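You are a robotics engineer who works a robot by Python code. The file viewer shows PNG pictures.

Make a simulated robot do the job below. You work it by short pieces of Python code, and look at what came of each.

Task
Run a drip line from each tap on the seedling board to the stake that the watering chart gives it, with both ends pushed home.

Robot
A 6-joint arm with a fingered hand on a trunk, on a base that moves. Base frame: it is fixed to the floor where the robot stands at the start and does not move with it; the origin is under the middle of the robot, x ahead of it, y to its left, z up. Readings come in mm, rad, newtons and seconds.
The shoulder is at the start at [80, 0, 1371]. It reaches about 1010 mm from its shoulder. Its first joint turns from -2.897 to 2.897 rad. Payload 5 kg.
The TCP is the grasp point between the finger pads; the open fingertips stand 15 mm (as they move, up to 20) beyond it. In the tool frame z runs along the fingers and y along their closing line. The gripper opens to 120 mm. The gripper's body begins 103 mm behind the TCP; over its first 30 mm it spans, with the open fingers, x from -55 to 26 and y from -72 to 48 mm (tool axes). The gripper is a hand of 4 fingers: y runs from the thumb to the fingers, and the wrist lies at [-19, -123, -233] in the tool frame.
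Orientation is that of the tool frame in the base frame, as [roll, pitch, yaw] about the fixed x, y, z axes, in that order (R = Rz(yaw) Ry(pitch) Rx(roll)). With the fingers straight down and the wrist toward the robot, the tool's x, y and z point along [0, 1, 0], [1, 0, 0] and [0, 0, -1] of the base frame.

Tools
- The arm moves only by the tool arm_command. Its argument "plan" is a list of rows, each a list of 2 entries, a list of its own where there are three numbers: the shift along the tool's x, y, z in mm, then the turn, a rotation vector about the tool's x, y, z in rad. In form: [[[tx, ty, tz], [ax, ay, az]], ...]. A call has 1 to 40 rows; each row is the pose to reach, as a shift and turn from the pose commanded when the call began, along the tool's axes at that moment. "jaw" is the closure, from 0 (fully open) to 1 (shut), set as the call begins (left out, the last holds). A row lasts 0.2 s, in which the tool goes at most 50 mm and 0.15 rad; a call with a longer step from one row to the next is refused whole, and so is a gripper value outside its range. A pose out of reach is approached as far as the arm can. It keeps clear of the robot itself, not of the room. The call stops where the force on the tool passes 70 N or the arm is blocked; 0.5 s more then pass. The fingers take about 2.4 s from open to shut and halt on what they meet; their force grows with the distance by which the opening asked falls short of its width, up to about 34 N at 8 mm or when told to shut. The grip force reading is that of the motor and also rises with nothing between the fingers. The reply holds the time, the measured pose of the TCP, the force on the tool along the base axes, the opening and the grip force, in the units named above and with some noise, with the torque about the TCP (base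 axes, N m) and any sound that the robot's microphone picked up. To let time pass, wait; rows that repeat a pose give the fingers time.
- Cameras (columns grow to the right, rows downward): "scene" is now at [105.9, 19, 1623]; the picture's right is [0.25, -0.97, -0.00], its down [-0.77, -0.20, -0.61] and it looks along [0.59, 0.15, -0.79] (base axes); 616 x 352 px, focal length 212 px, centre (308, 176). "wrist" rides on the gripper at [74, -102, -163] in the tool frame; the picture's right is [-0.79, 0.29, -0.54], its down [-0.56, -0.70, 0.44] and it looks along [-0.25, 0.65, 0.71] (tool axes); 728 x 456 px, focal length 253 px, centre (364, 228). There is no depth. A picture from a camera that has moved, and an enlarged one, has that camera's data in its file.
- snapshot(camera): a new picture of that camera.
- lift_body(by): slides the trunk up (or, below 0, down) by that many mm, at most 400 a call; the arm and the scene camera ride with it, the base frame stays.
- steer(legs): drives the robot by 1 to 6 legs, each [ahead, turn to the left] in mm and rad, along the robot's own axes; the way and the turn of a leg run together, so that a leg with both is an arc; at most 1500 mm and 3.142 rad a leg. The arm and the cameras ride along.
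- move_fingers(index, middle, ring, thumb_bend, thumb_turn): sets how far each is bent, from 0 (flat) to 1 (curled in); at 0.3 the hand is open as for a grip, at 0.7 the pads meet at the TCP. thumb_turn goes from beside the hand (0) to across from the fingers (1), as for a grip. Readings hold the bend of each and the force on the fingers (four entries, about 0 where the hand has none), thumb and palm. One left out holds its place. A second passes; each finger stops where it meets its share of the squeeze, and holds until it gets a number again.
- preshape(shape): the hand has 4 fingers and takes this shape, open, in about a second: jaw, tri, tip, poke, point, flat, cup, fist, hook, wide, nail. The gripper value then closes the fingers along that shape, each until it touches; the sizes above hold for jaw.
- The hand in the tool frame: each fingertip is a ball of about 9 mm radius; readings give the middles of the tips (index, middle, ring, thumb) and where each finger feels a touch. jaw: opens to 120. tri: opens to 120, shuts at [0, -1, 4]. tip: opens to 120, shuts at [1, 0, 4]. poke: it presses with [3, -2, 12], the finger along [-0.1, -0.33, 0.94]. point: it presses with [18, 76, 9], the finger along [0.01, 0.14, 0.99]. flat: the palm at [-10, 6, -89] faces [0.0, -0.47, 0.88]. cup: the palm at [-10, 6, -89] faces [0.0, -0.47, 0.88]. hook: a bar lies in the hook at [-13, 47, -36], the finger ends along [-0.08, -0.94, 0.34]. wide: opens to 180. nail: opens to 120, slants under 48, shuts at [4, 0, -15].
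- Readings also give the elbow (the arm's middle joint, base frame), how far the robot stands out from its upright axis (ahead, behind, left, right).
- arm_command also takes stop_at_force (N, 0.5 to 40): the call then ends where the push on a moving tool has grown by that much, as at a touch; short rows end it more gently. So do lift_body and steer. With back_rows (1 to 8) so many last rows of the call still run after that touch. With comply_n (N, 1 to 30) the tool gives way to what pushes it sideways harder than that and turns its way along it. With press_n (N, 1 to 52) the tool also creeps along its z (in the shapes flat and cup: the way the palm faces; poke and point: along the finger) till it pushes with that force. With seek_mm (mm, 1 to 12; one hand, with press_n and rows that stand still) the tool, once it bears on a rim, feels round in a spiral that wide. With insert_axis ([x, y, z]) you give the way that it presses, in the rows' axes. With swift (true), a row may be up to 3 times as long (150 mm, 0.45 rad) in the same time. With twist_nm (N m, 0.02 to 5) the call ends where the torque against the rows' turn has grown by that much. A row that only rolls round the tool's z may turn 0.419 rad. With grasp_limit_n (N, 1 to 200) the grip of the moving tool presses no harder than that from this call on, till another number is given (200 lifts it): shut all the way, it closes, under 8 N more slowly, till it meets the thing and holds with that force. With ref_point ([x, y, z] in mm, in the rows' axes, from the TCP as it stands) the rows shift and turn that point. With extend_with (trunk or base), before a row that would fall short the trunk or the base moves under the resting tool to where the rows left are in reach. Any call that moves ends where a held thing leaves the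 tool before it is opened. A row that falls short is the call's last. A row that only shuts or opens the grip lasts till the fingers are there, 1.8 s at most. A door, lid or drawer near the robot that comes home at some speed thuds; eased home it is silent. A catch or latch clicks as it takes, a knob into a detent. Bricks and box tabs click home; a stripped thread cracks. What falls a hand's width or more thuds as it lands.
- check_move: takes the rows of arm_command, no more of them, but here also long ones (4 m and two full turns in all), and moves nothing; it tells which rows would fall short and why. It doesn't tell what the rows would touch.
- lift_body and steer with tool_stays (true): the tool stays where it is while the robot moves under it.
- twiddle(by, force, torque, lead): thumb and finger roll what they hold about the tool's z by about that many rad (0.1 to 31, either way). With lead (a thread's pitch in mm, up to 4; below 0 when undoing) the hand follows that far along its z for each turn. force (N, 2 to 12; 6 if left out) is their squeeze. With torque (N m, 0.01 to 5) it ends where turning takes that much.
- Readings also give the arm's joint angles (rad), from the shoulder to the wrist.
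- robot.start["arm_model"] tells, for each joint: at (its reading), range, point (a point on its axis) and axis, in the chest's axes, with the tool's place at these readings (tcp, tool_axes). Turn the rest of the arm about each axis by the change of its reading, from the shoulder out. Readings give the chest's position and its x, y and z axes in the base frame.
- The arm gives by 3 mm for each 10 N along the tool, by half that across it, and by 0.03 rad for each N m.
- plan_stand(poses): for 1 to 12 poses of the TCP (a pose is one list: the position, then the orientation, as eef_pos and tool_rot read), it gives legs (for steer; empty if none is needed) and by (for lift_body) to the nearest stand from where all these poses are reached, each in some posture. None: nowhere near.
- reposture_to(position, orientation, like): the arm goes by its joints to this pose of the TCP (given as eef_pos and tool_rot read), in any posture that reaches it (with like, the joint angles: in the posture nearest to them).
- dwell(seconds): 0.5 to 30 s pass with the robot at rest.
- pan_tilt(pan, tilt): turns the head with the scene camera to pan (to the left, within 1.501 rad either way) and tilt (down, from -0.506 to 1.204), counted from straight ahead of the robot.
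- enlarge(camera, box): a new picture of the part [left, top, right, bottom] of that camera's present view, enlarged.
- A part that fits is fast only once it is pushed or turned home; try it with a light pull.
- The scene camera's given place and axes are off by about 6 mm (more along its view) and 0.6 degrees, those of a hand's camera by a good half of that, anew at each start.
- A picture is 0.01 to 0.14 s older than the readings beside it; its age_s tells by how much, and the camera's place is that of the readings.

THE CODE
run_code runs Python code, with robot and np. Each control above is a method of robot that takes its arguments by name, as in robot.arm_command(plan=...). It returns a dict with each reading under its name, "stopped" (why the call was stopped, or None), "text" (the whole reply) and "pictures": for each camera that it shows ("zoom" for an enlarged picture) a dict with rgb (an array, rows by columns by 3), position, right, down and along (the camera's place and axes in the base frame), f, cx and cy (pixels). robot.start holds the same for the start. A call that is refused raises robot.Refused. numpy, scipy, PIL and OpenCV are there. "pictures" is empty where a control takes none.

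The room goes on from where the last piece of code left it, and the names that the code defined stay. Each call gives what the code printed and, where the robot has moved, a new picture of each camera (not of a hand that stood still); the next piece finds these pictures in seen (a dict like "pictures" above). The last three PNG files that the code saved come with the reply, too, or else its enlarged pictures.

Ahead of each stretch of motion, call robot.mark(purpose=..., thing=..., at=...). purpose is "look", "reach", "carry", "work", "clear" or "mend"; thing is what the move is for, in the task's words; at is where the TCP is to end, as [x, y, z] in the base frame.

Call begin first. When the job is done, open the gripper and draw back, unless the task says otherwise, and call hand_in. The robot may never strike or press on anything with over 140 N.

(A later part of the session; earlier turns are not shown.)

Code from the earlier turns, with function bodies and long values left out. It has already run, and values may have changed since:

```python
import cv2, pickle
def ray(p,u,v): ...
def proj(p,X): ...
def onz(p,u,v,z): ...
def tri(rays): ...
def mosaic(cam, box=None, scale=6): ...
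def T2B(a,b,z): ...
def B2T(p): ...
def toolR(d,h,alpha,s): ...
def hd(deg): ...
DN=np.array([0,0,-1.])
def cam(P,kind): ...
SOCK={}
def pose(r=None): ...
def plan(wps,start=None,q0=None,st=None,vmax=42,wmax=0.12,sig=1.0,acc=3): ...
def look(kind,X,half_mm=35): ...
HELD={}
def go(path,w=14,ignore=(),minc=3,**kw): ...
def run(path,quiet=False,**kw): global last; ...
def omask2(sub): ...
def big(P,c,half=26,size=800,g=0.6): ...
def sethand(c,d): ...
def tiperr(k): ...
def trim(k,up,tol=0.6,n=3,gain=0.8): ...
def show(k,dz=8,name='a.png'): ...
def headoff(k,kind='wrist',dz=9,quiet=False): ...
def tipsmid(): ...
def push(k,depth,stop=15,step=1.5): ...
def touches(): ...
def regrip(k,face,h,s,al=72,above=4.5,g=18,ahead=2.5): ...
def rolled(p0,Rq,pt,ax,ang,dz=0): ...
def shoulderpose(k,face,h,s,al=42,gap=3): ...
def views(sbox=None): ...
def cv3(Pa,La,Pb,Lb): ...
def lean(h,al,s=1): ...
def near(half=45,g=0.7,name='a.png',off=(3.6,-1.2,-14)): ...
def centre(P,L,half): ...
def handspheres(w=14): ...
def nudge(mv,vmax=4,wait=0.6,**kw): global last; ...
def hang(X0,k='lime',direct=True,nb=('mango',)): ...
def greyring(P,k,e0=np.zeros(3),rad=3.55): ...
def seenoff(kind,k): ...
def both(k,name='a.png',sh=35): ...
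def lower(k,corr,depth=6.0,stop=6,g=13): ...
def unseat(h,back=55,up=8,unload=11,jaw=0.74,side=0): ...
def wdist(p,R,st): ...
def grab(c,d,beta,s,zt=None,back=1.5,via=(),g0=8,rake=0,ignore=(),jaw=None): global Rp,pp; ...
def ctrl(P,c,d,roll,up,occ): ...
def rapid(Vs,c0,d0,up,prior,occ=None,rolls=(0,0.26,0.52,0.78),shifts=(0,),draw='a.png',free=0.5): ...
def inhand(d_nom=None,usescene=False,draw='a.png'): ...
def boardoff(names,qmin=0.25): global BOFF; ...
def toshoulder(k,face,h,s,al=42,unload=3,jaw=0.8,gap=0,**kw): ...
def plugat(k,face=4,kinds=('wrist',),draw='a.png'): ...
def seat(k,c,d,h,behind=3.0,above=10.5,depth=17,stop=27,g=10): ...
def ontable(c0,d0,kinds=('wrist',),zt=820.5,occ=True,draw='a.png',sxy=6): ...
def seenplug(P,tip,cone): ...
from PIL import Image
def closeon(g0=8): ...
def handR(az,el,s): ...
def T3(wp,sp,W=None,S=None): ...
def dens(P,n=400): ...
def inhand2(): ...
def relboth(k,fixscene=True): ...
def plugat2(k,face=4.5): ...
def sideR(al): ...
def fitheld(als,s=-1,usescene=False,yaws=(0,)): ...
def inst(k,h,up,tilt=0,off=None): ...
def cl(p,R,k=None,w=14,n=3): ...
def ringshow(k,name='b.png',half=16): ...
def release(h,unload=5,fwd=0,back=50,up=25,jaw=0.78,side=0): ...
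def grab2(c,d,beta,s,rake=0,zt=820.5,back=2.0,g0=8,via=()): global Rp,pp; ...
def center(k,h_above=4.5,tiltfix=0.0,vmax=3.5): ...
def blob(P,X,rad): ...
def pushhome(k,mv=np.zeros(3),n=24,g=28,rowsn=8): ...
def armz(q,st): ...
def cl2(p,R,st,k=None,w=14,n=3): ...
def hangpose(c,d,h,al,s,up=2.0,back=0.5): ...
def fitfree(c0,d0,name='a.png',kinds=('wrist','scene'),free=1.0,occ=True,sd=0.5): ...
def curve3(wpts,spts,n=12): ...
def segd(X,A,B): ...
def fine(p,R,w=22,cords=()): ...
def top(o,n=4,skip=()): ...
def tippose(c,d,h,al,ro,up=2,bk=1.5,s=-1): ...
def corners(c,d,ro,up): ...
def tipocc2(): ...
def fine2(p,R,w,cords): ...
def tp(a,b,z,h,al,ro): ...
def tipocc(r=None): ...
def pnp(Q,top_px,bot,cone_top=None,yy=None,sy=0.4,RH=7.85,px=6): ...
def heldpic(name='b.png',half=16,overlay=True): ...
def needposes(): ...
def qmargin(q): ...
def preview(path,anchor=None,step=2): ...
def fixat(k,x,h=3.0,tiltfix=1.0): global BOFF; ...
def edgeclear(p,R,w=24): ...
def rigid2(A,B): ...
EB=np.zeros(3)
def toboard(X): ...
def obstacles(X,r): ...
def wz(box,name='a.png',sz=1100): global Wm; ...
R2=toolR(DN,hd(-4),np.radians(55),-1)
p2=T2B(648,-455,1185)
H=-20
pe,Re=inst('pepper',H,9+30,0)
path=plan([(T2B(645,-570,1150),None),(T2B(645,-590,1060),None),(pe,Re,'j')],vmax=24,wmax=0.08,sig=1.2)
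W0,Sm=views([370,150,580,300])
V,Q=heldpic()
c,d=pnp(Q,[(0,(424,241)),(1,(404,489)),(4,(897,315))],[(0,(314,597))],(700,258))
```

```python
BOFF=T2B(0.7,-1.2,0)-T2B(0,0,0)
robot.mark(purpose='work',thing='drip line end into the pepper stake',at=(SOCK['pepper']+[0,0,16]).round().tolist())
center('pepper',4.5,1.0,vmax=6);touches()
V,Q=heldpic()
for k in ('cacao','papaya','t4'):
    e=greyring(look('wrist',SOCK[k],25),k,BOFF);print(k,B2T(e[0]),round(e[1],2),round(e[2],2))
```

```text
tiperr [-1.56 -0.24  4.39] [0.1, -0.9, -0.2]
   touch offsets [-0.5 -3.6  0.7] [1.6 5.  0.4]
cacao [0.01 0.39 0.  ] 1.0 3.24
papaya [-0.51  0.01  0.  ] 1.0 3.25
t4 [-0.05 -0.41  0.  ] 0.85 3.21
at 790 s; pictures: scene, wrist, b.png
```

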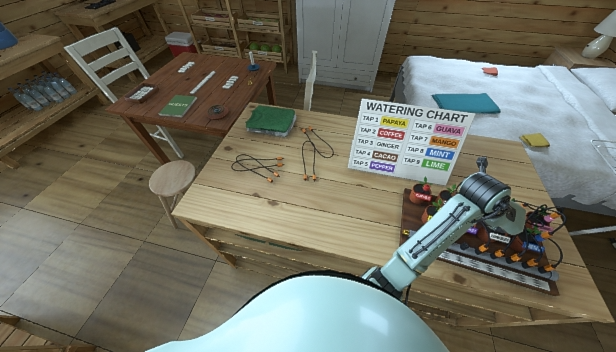

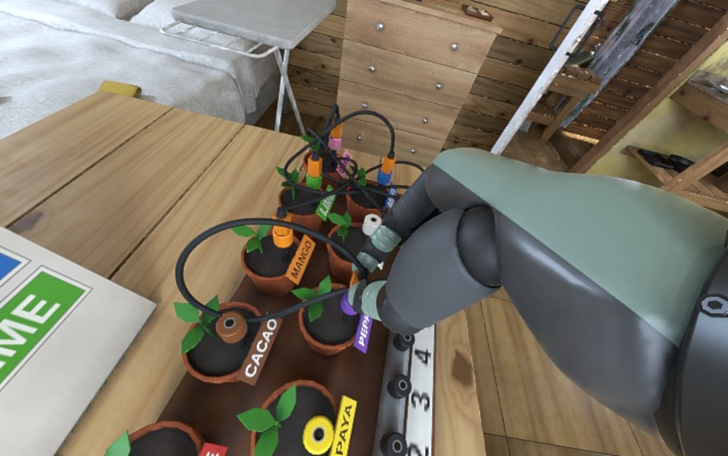

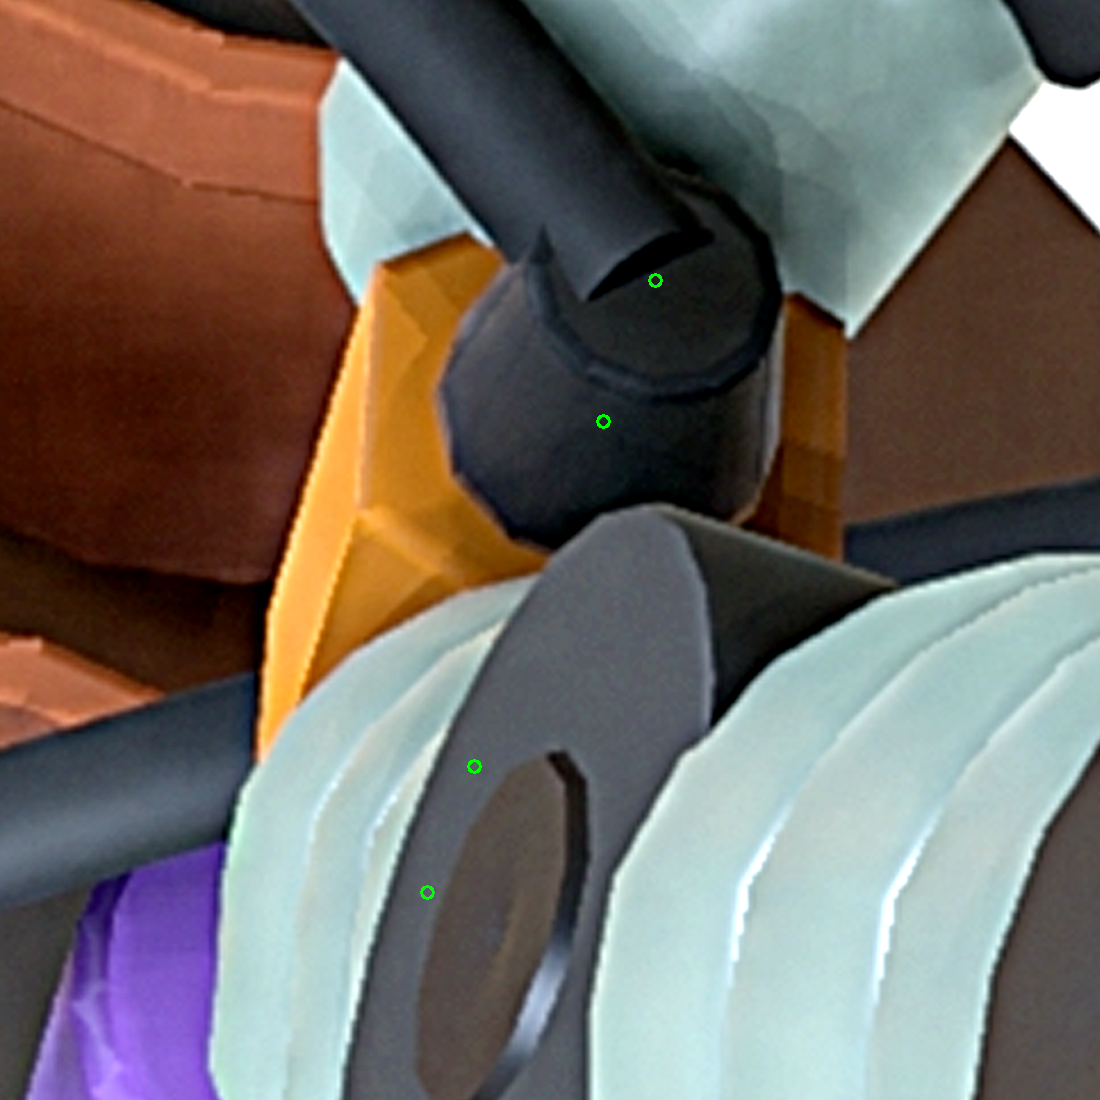

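```python
Cx=curve3([(900,540),(800,568),(690,590),(620,603),(540,625),(490,632),(430,610)],[(722,520),(702,460),(680,422),(660,398),(640,374),(625,360)])
print([B2T(x).round() for x in Cx],B2T(SOCK['pepper']))
W1=cam(robot.snapshot(camera='wrist')['pictures']['wrist'],'wrist')
for u in [(30,830),(200,760)]:
    r_=ray(Q,*u);best=min((tri([r_,ray(W0,*(np.array(a_)*(1-t_)+np.array(b_)*t_)/2-0.25)]) for a_,b_ in [((690,590),(620,603)),((620,603),(540,625))] for t_ in np.linspace(-0.3,1,60)),key=lambda r:r[1][0]);print(B2T(best[0]).round(1),best[1])
S2=cam(mosaic('scene',[440,190,510,250],6),'scene');Image.fromarray(S2['rgb']).resize((1050,900),Image.LANCZOS).save('s.png')
```

```text
[array([ 611., -607.,  935.]), array([ 630., -588.,  957.]), array([ 646., -577.,  964.]), array([ 659., -571.,  963.]), array([ 672., -564.,  962.]), array([ 682., -561.,  959.])] [ 659.4  -564.59  945.23]
[ 669.8 -587.4  904.2] [0.09131628264353135, 0.09131628264360468]
[ 664.7 -584.   919.8] [0.0724313896453523, 0.0724313896451925]
at 790 s; pictures: s.png
```

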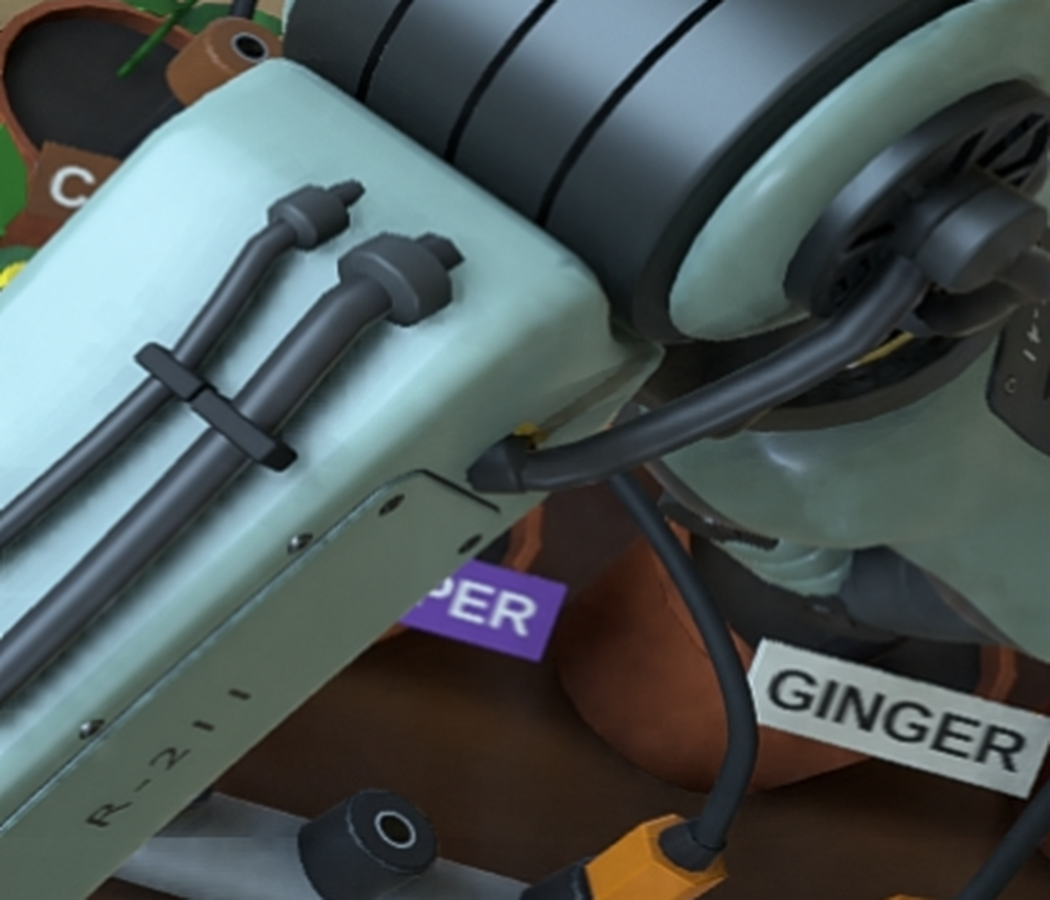

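```python
def cordat(Q,u,wpx,D=4.6):
    o,dv=ray(Q,*u);cs=dv@Q['along'];dep=D*Q['f']/wpx;return o+dv*dep/cs
p,R=pose()
print('check upper leg',B2T(cordat(Q,(560,150),152)),'cone top',B2T(p+R@(HELD['c']-19*HELD['d'])))
for u,w in [((30,826),146),((200,768),150)]: print(B2T(cordat(Q,u,w)-SOCK['pepper']))
o,dv=ray(Q,245,752)
for z_ in (960,955,950,945,940): print(z_,B2T(onz(Q,245,752,z_)-SOCK['pepper']).round(1),B2T(onz(Q,900,545+20,z_)-SOCK['pepper']).round(1))
Qb=big(look('wrist',SOCK['pepper'],40),SOCK['pepper'],38,1000,0.6);Image.fromarray(Qb['show']).save('a.png')
```

```text
check upper leg [ 660.34 -579.11  973.08] cone top [ 658.7  -565.92  988.62]
[11.87 -1.09  4.02]
[ 7.35 -0.44 11.52]
960 [ 6.3  0.4 14.8] [-13.  -10.4  14.8]
955 [ 6.  -2.2  9.8] [-13.8 -13.2   9.8]
950 [ 5.7 -4.7  4.8] [-14.6 -16.1   4.8]
945 [ 5.3 -7.2 -0.2] [-15.4 -18.9  -0.2]
940 [ 5.  -9.8 -5.2] [-16.2 -21.7  -5.2]
at 790 s; pictures: a.png
```

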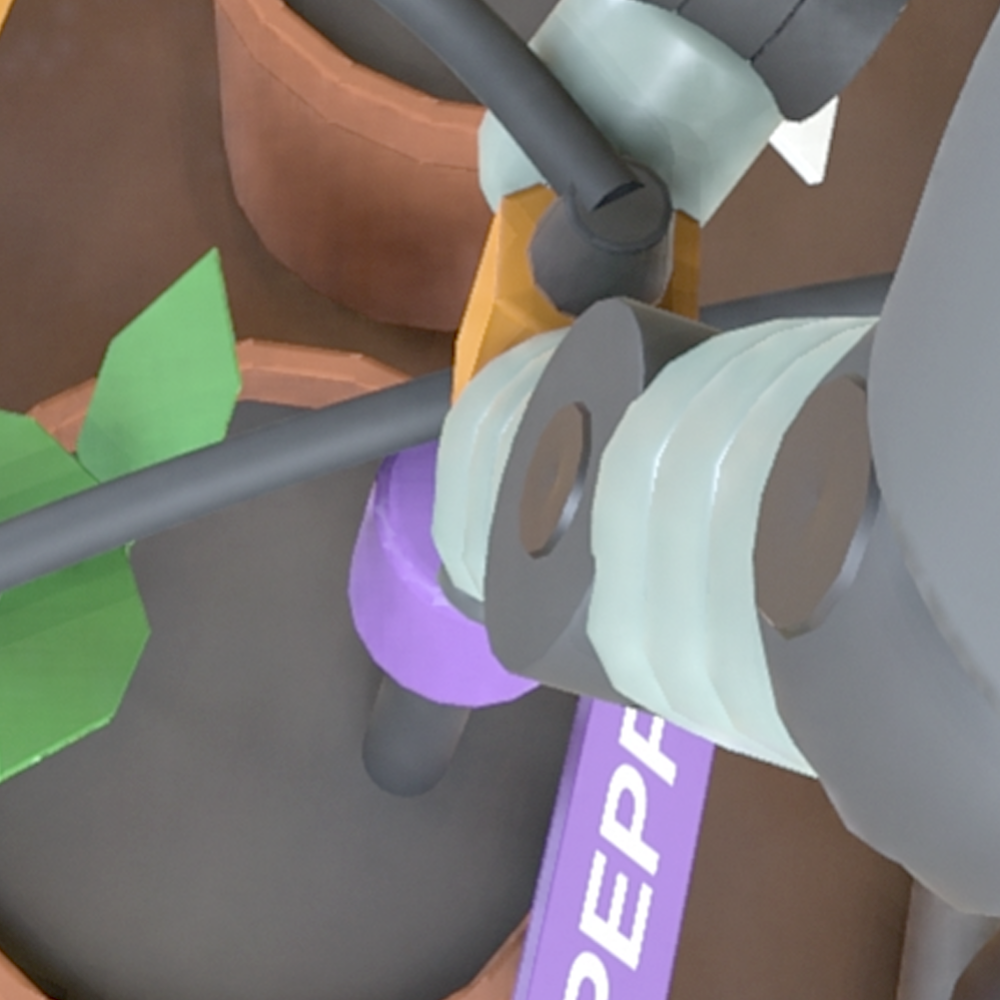

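```python
robot.mark(purpose='mend',thing='slack of the drip line, away from the pepper hole',at=T2B(668,-645,1000).round().tolist())
Ra=toolR(DN,hd(-28),np.radians(40),-1);Rb=inst('pepper',-28,0,0)[1]
path=plan([(T2B(652,-570,1060),None),(T2B(655,-610,1135),Ra,'j'),(T2B(664,-660,1110),None),(T2B(668,-650,1005),Rb,'j')],vmax=26,wmax=0.08,sig=1.0)
preview(path,SOCK['t5']+[0,0,30],step=3)
go(path+[path[-1]],w=14);touches()
W0,Sm=views([370,150,580,300])
```

```text
[ 657. -565.  986.] wrist [ 568. -424. 1190.] low 973 chord 117 barb [-42. -89.] [ 0.66  0.44  1.96 -0.4  -1.72  1.03]
[ 653. -573. 1052.] wrist [ 557. -409. 1236.] low 1039 chord 168 barb [-30. -81.] [ 0.65  0.49  2.06 -0.46 -1.77  1.12]
[ 655. -608. 1118.] wrist [ 568. -426. 1288.] low 1105 chord 226 barb [-30. -75.] [ 0.66  0.62  2.02 -0.53 -1.82  1.23]
[ 665. -655. 1080.] wrist [ 608. -482. 1270.] low 1067 chord 201 barb [-31. -83.] [ 0.7   0.69  1.77 -0.56 -1.79  1.26]
[ 668. -651. 1013.] wrist [ 627. -489. 1218.] low 1000 chord 145 barb [-31. -89.] [ 0.68  0.65  1.67 -0.56 -1.75  1.26]
[ 668. -650. 1005.] wrist [ 630. -490. 1212.] low 992 chord 139 barb [145. -90.] [ 0.68  0.64  1.65 -0.56 -1.74  1.26]
rows 15 ikerr 0.0 margin 0.18 dq 0.09 min|j6| 1.72 wd 565 qend [ 0.68  0.64  1.65 -0.56 -1.74  1.26] [('pepper', (28, 0)), ('leaf pepper', (37, 0)), ('ginger', (47, 13)), ('leaf ginger', (54, 13))]
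t 792.8 T [ 668.63 -649.23 1003.13] F [-0.3, -0.2, 0.1] Tq [-0.02, -0.02, 0.02] w 10.2 gf 19.8 ff [17.9, 0.0, 0.0, 0.1, 17.9, 0.0] tips [2.7, 11.8, 3.5] [-3.3, -11.8, 2.2] q [0.679, 0.641, 0.0, 1.653, -0.569, -1.742, 1.264] stop: None
   > touch: [[1.6, 8.4, 4.0], -, -, [-2.3, -6.3, 2.6]]
   > joints allow a turn about the tool's z of: [0.524, -3.316]
   miss [ 0.63  0.77 -1.87] [-0.14  0.09 -0.14]
   touch offsets [-1.1 -3.4  0.5] [1.  5.5 0.4]
at 793 s; pictures: scene, wrist, w.png, s.png
```

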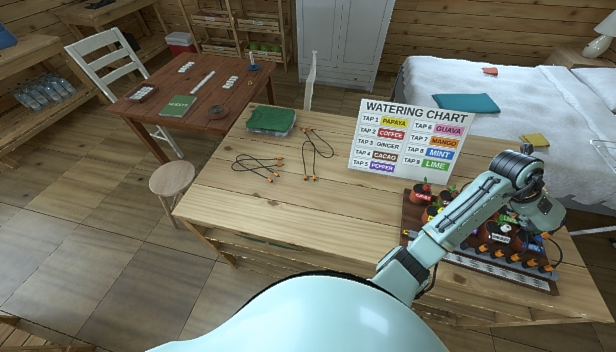

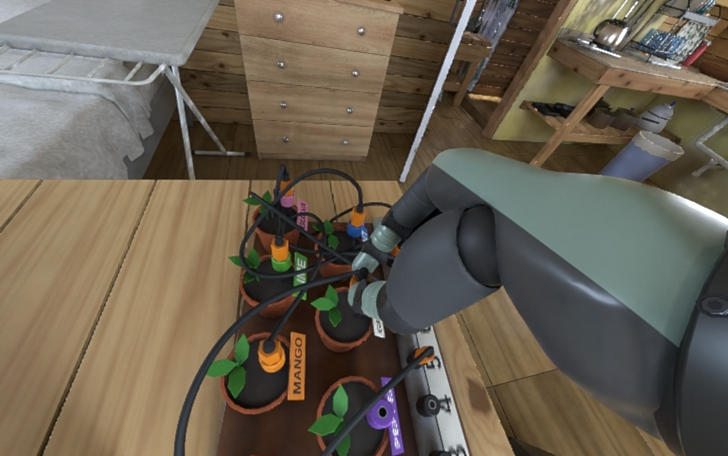

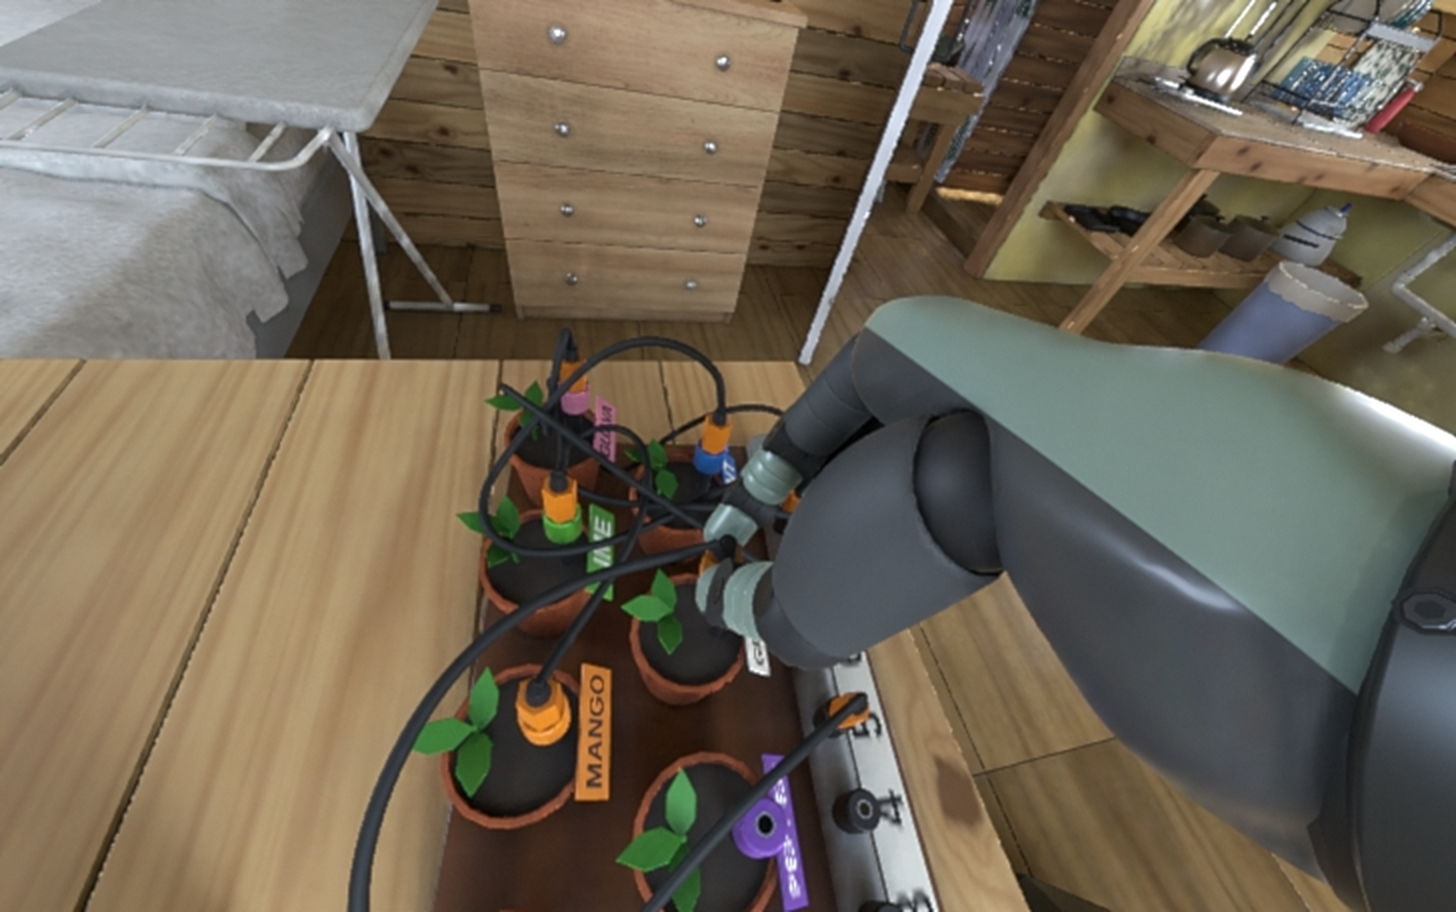

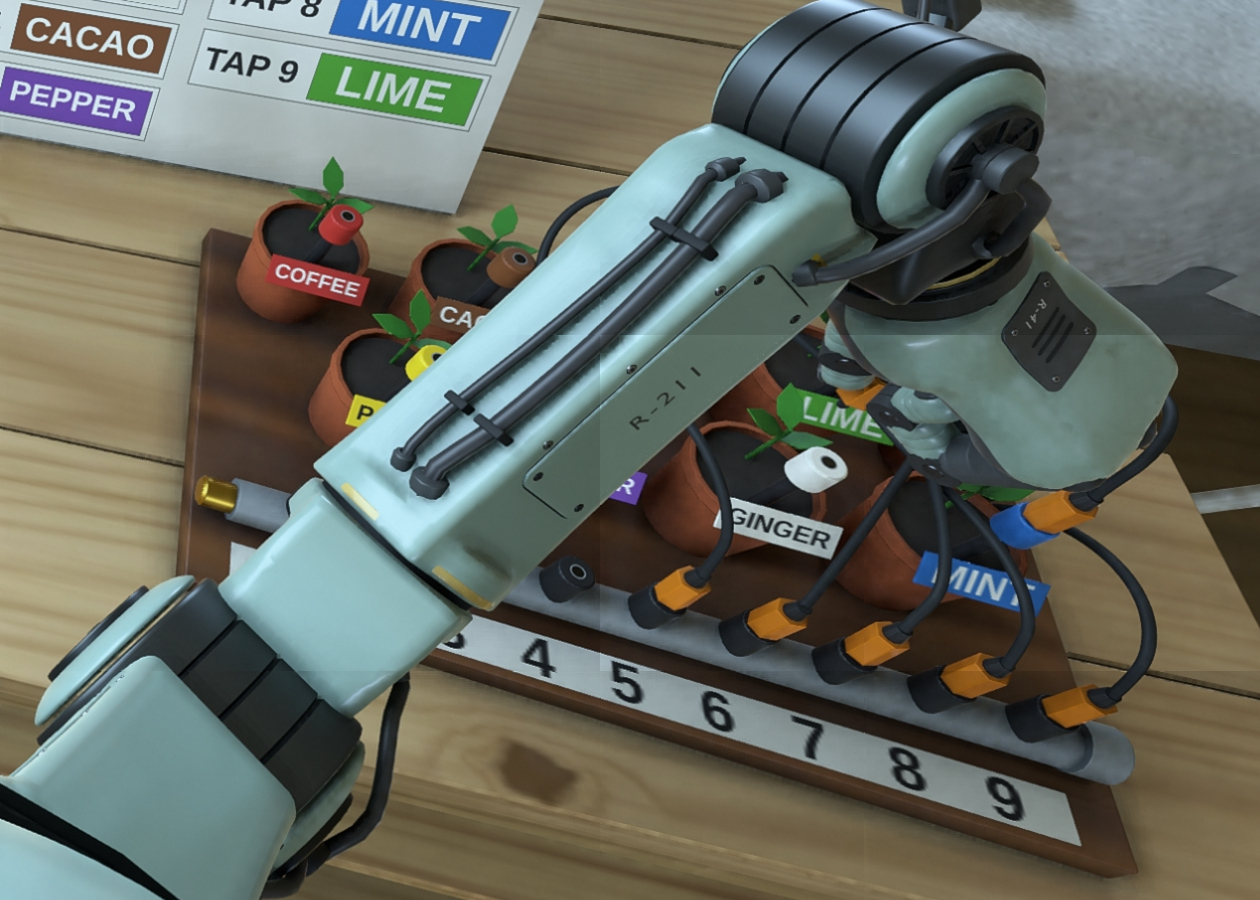

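```python
H=-20;BOFF=T2B(0,-0.4,0)-T2B(0,0,0)
pe,Re=inst('pepper',H,9+3,0);pl=pe+hd(118)*17
robot.mark(purpose='carry',thing='drip line end to the pepper stake',at=pe.round().tolist())
path=plan([(T2B(660,-600,1012),None),(pl+[0,0,30],None),(pl,Re,'j')],vmax=16,wmax=0.06,sig=0.8)
go(path+[path[-1]],w=14);touches()
W0,Sm=views([420,170,540,270]);print(B2T(tiperr('pepper')))
Qb=big(look('wrist',SOCK['pepper'],40),SOCK['pepper']+[0,0,8],36,1000,0.6);Image.fromarray(Qb['show']).save('a.png')
```

```text
rows 11 ikerr 0.0 margin 0.21 dq 0.07 min|j6| 1.74 wd 560 qend [ 0.58  0.43  1.95 -0.55 -1.8   1.19] [('pepper', (19, 10)), ('leaf pepper', (34, 10)), ('ginger', (46, 0)), ('papaya', (46, 9))]
t 795.3 T [ 649.6  -550.91  977.28] F [-0.8, -0.1, -0.1] Tq [-0.01, 0.03, 0.02] w 10.2 gf 20.1 ff [17.7, 0.1, 0.1, 0.1, 17.9, 0.1] tips [2.7, 11.8, 3.5] [-3.3, -11.8, 2.2] q [0.586, 0.433, 0.0, 1.951, -0.543, -1.803, 1.187] stop: None
   > touch: [[2.0, 8.3, 3.2], -, -, [-2.6, -6.5, 3.3]]
   > joints allow a turn about the tool's z of: [0.349, -2.967]
   miss [-1.16 -2.08  0.83] [ 0.11 -0.09  0.23]
   touch offsets [-0.7 -3.5 -0.3] [0.7 5.3 1.1]
[-9.08 12.97  3.83]
at 795 s; pictures: scene, wrist, w.png, s.png, a.png
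```

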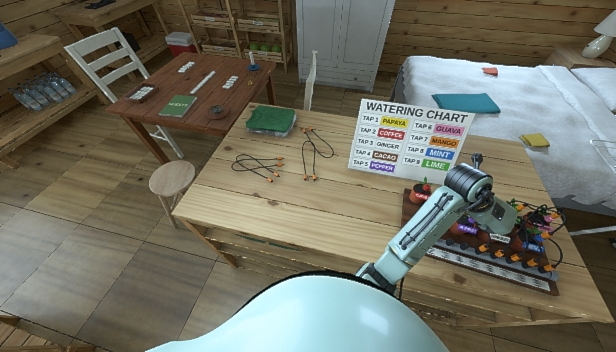

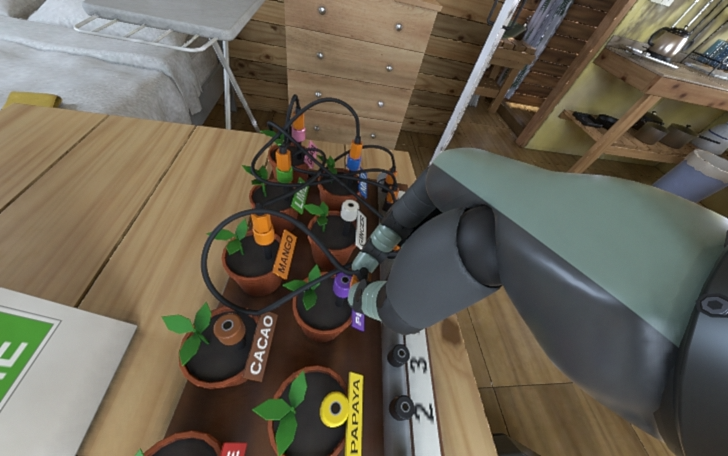

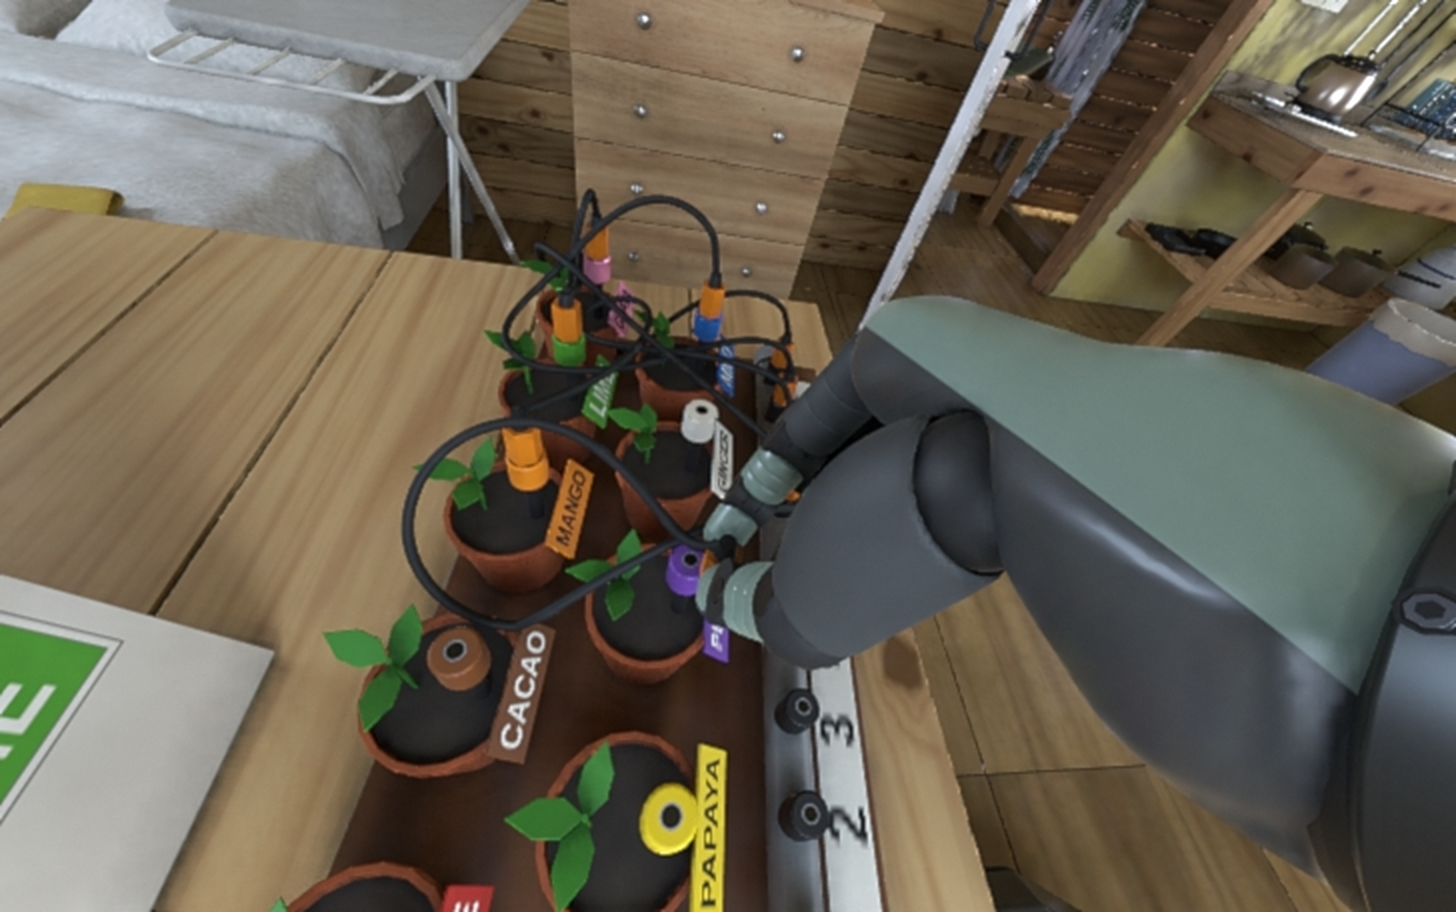

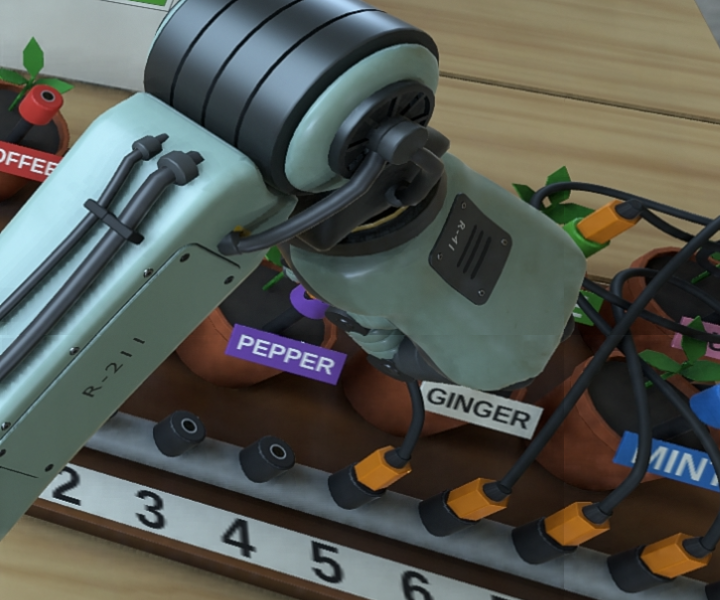

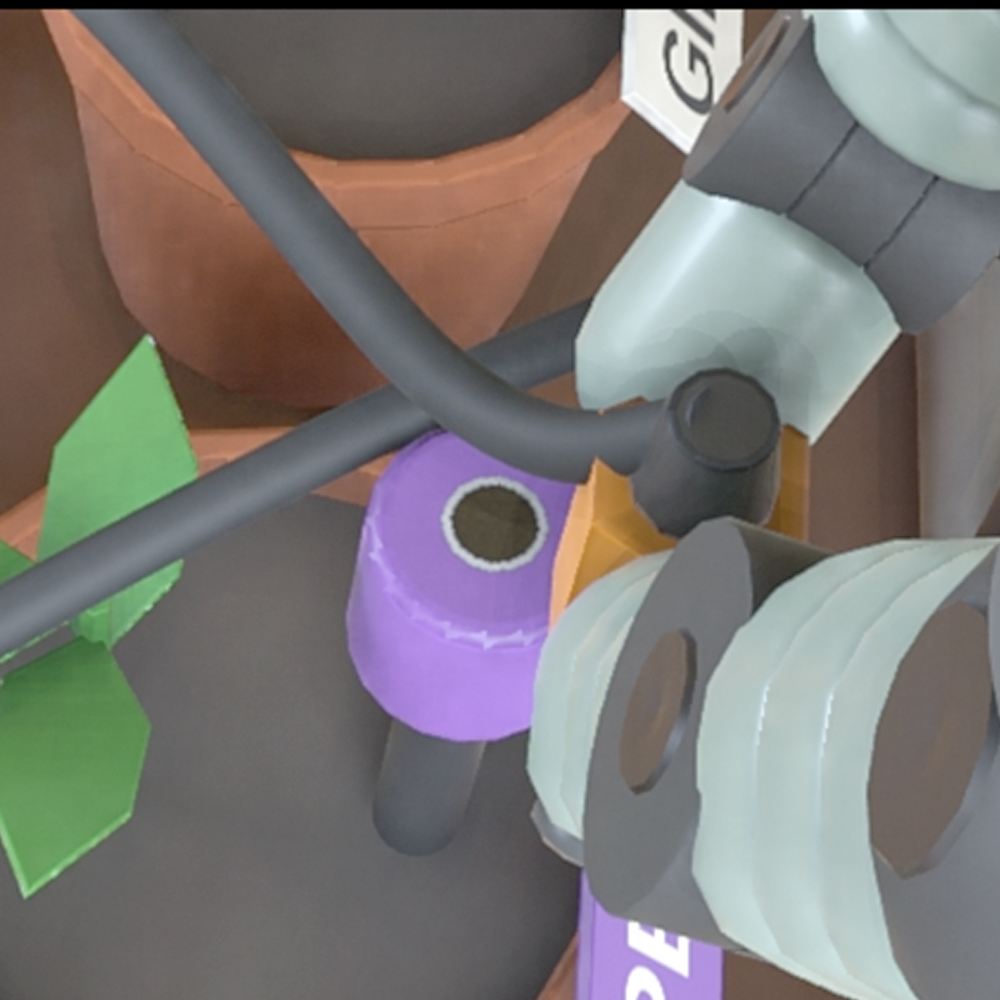

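```python
e=greyring(look('wrist',SOCK['pepper'],25),'pepper',BOFF);print(B2T(e[0]),e[1:]);BOFF=e[0].copy()
V,Q=heldpic()
```

```text
[-0.55 -2.2   0.  ] (np.float64(1.0), np.float64(3.2208715871915987))
at 795 s; pictures: b.png
```

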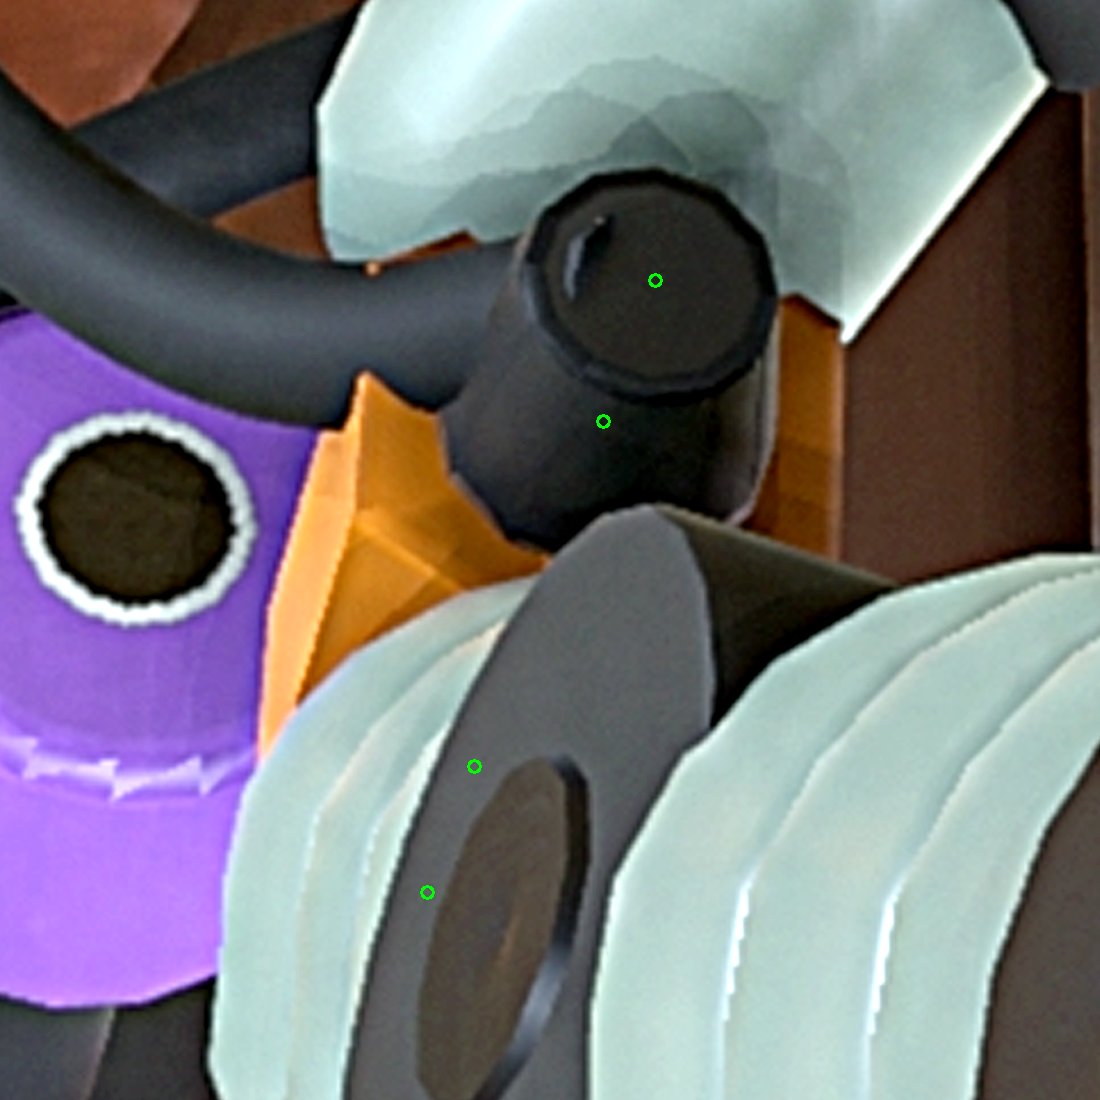

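```python
robot.mark(purpose='work',thing='drip line end into the pepper stake',at=(SOCK['pepper']+[0,0,16]).round().tolist())
BOFF=T2B(-0.4,-1.6,0)-T2B(0,0,0)
mv=-tiperr('pepper')+[0,0,2.6];nudge(mv,vmax=4);print(B2T(tiperr('pepper')))
for k in ('cacao','papaya'):
    e=greyring(look('wrist',SOCK[k],25),k,BOFF);print(k,B2T(e[0]),round(e[1],2),round(e[2],2))
Qb=big(look('wrist',SOCK['pepper'],40),SOCK['pepper']+[0,0,8],30,1000,0.6);im=Qb['show'].copy()
for r_ in (3.15,9.0):
    for t_ in np.arange(0,6.28,0.15): u=proj(Qb,SOCK['pepper']+BOFF+r_*np.array([np.cos(t_),np.sin(t_),0]));cv2.circle(im,(int(u[0]),int(u[1])),2,(255,0,0),-1)
Image.fromarray(im).save('a.png')
```

```text
moved [ 10.41 -13.36  -0.03] F [0.3, -0.1, -0.9] None
[1.73 0.83 3.8 ]
cacao [ 0.97 -0.66  0.  ] 1.0 3.26
papaya [ 0.37 -0.73  0.  ] 1.0 3.25
at 797 s; pictures: scene, wrist, a.png
```

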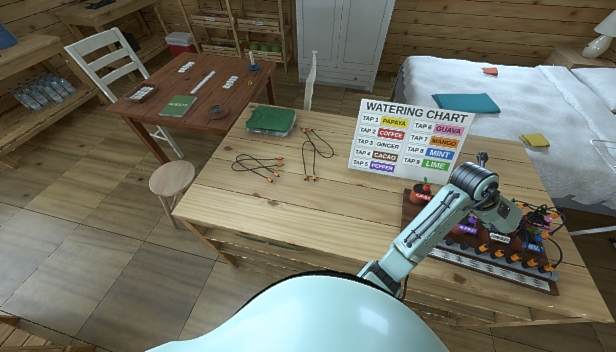

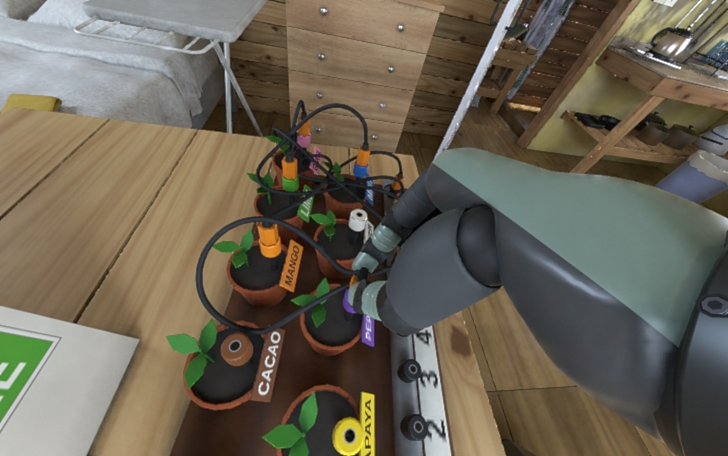

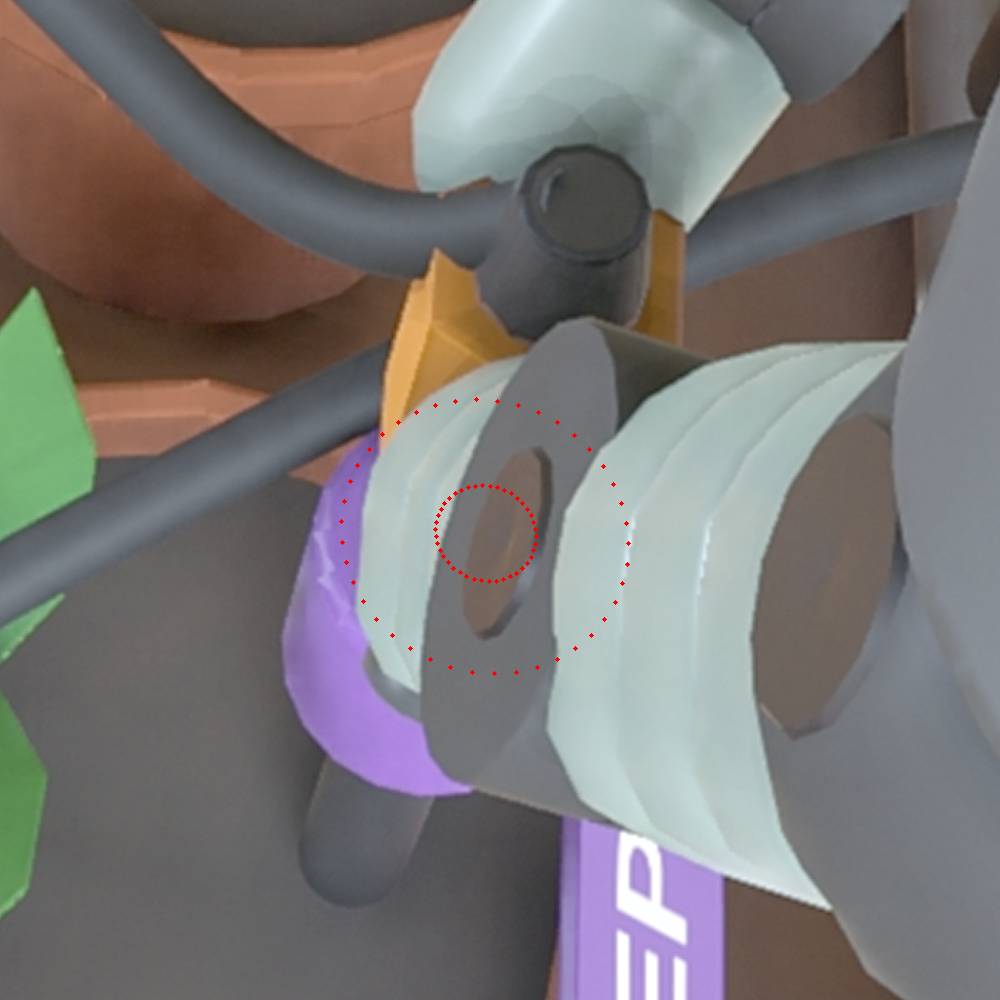

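```python
BOFF=T2B(0.7,-1.2,0)-T2B(0,0,0)
lower('pepper',-tiperr('pepper')*[1,1,0],depth=8,stop=6,g=20);touches()
V,Q=heldpic(half=20)
```

```text
t 799.0 T [ 658.35 -564.96  970.65] F [-0.3, 0.9, 0.6] Tq [0.07, -0.02, 0.02] w 10.2 gf 20.2 ff [18.0, 0.0, 0.1, 0.0, 19.1, 0.0] tips [2.7, 11.8, 3.5] [-2.7, -13.2, 2.3] q [0.602, 0.452, 0.0, 1.894, -0.529, -1.765, 1.197] stop: stopped in row 7: the force on the tool changed by as much as was asked; the commanded pose now lies on the row's line, as far along as the tool got
   > touch: [[1.8, 8.2, 4.0], -, -, [-2.3, -5.9, 3.2]]
   > joints allow a turn about the tool's z of: [0.349, -2.967]
   > stopped in row 7: the force on the tool changed by as much as was asked; the commanded pose now lies on the row's line, as far along as the tool got
   miss [-1.03 -0.27  5.2 ] [0.11 0.   0.01]
tip [-1.01 -0.21 -2.8 ]
   touch offsets [-0.9 -3.6  0.5] [0.4 7.3 0.9]
at 799 s; pictures: scene, wrist, b.png
```

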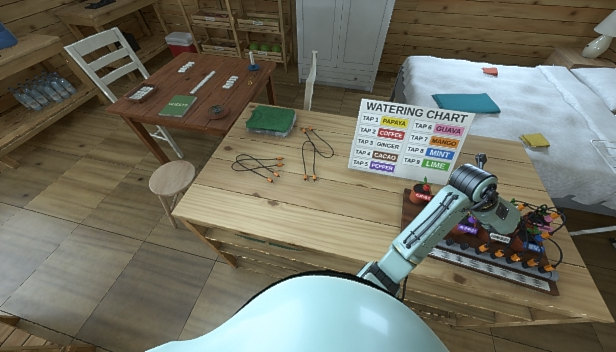

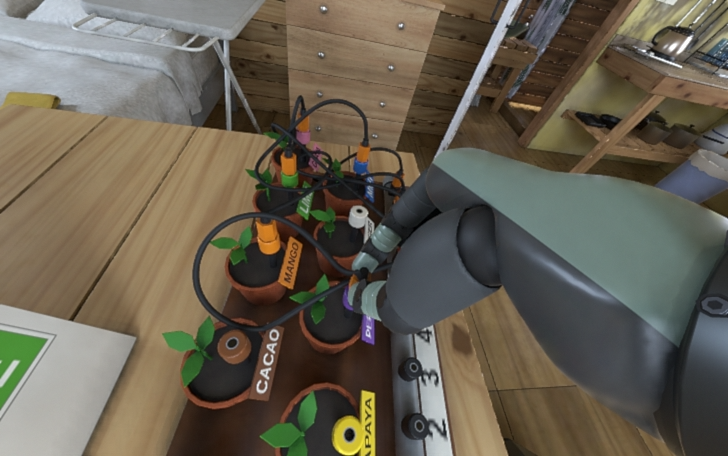

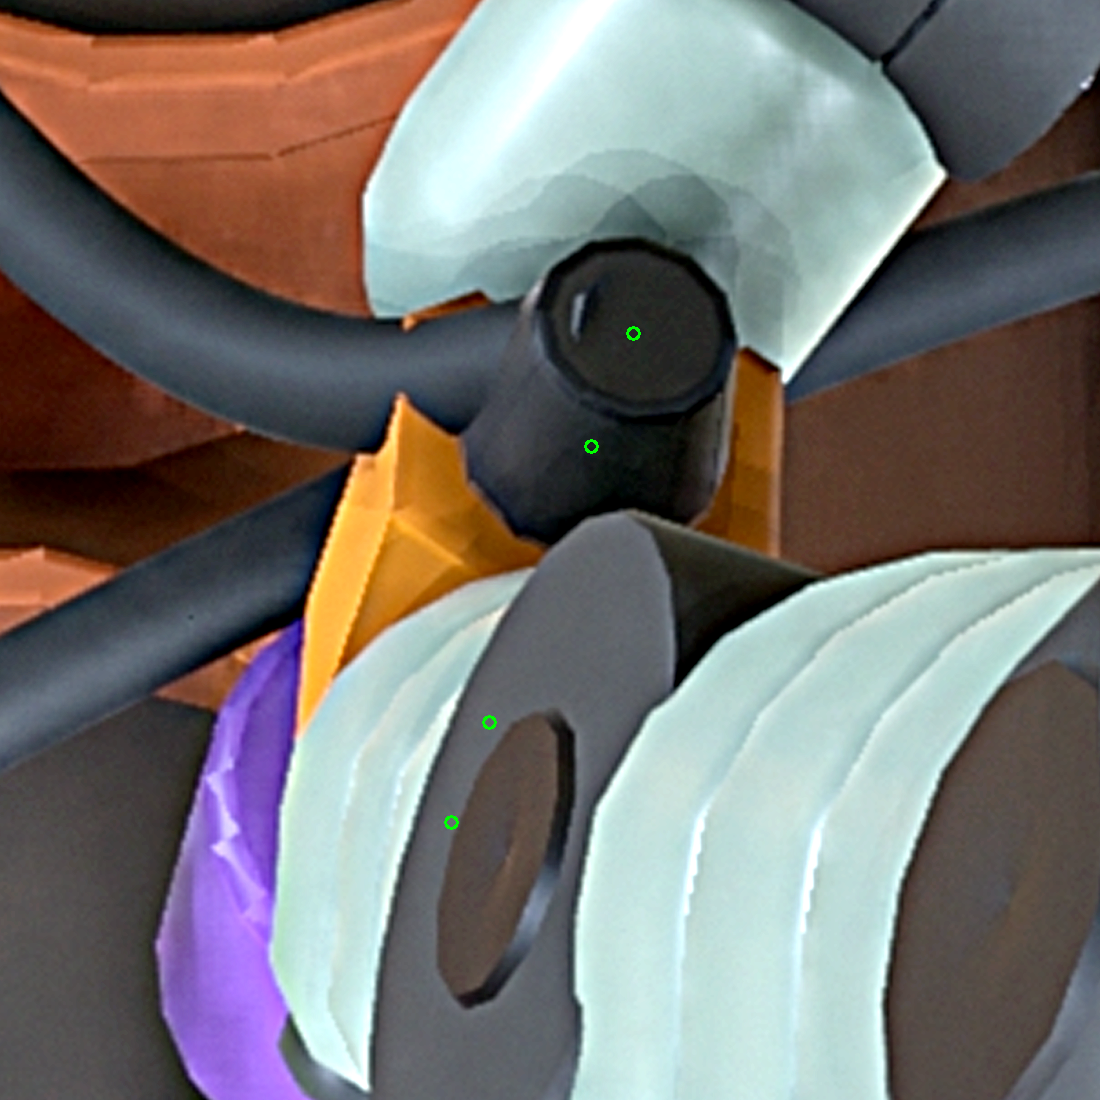

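```python
pn,Rn=pose();mv=T2B(1.1,-0.6,0)-T2B(0,0,0)
run([(pn+mv*0.6+[0,0,0.5],Rn),(pn+mv+[0,0,0.5],Rn),(pn+mv,Rn)]+[(pn+mv-[0,0,z_],Rn) for z_ in (1.2,2.4,3.6,4.8,5.5,5.5,5.5)],stop_at_force=7);print(B2T(tiperr('pepper')));touches()
V,Q=heldpic(half=20)
```

```text
t 801.2 T [ 660.38 -563.64  971.32] F [-1.5, 0.8, 2.2] Tq [0.06, -0.01, 0.04] w 10.2 gf 20.0 ff [17.8, 0.1, 0.1, 0.0, 19.9, 0.1] tips [2.7, 11.8, 3.5] [-2.7, -13.2, 2.3] q [0.6, 0.454, 0.0, 1.887, -0.529, -1.761, 1.199] stop: stopped in row 8: the force on the tool changed by as much as was asked; the commanded pose now lies on the row's line, as far along as the tool got
   > touch: [[2.1, 8.0, 4.0], -, -, [-2.8, -6.1, 2.9]]
   > joints allow a turn about the tool's z of: [0.349, -2.967]
   > stopped in row 8: the force on the tool changed by as much as was asked; the commanded pose now lies on the row's line, as far along as the tool got
   miss [0.92 1.92 6.17] [ 0.02  0.02 -0.06]
[ 1.01  1.12 -2.13]
   touch offsets [-0.6 -3.8  0.5] [-0.1  7.1  0.6]
at 801 s; pictures: scene, wrist, b.png
```

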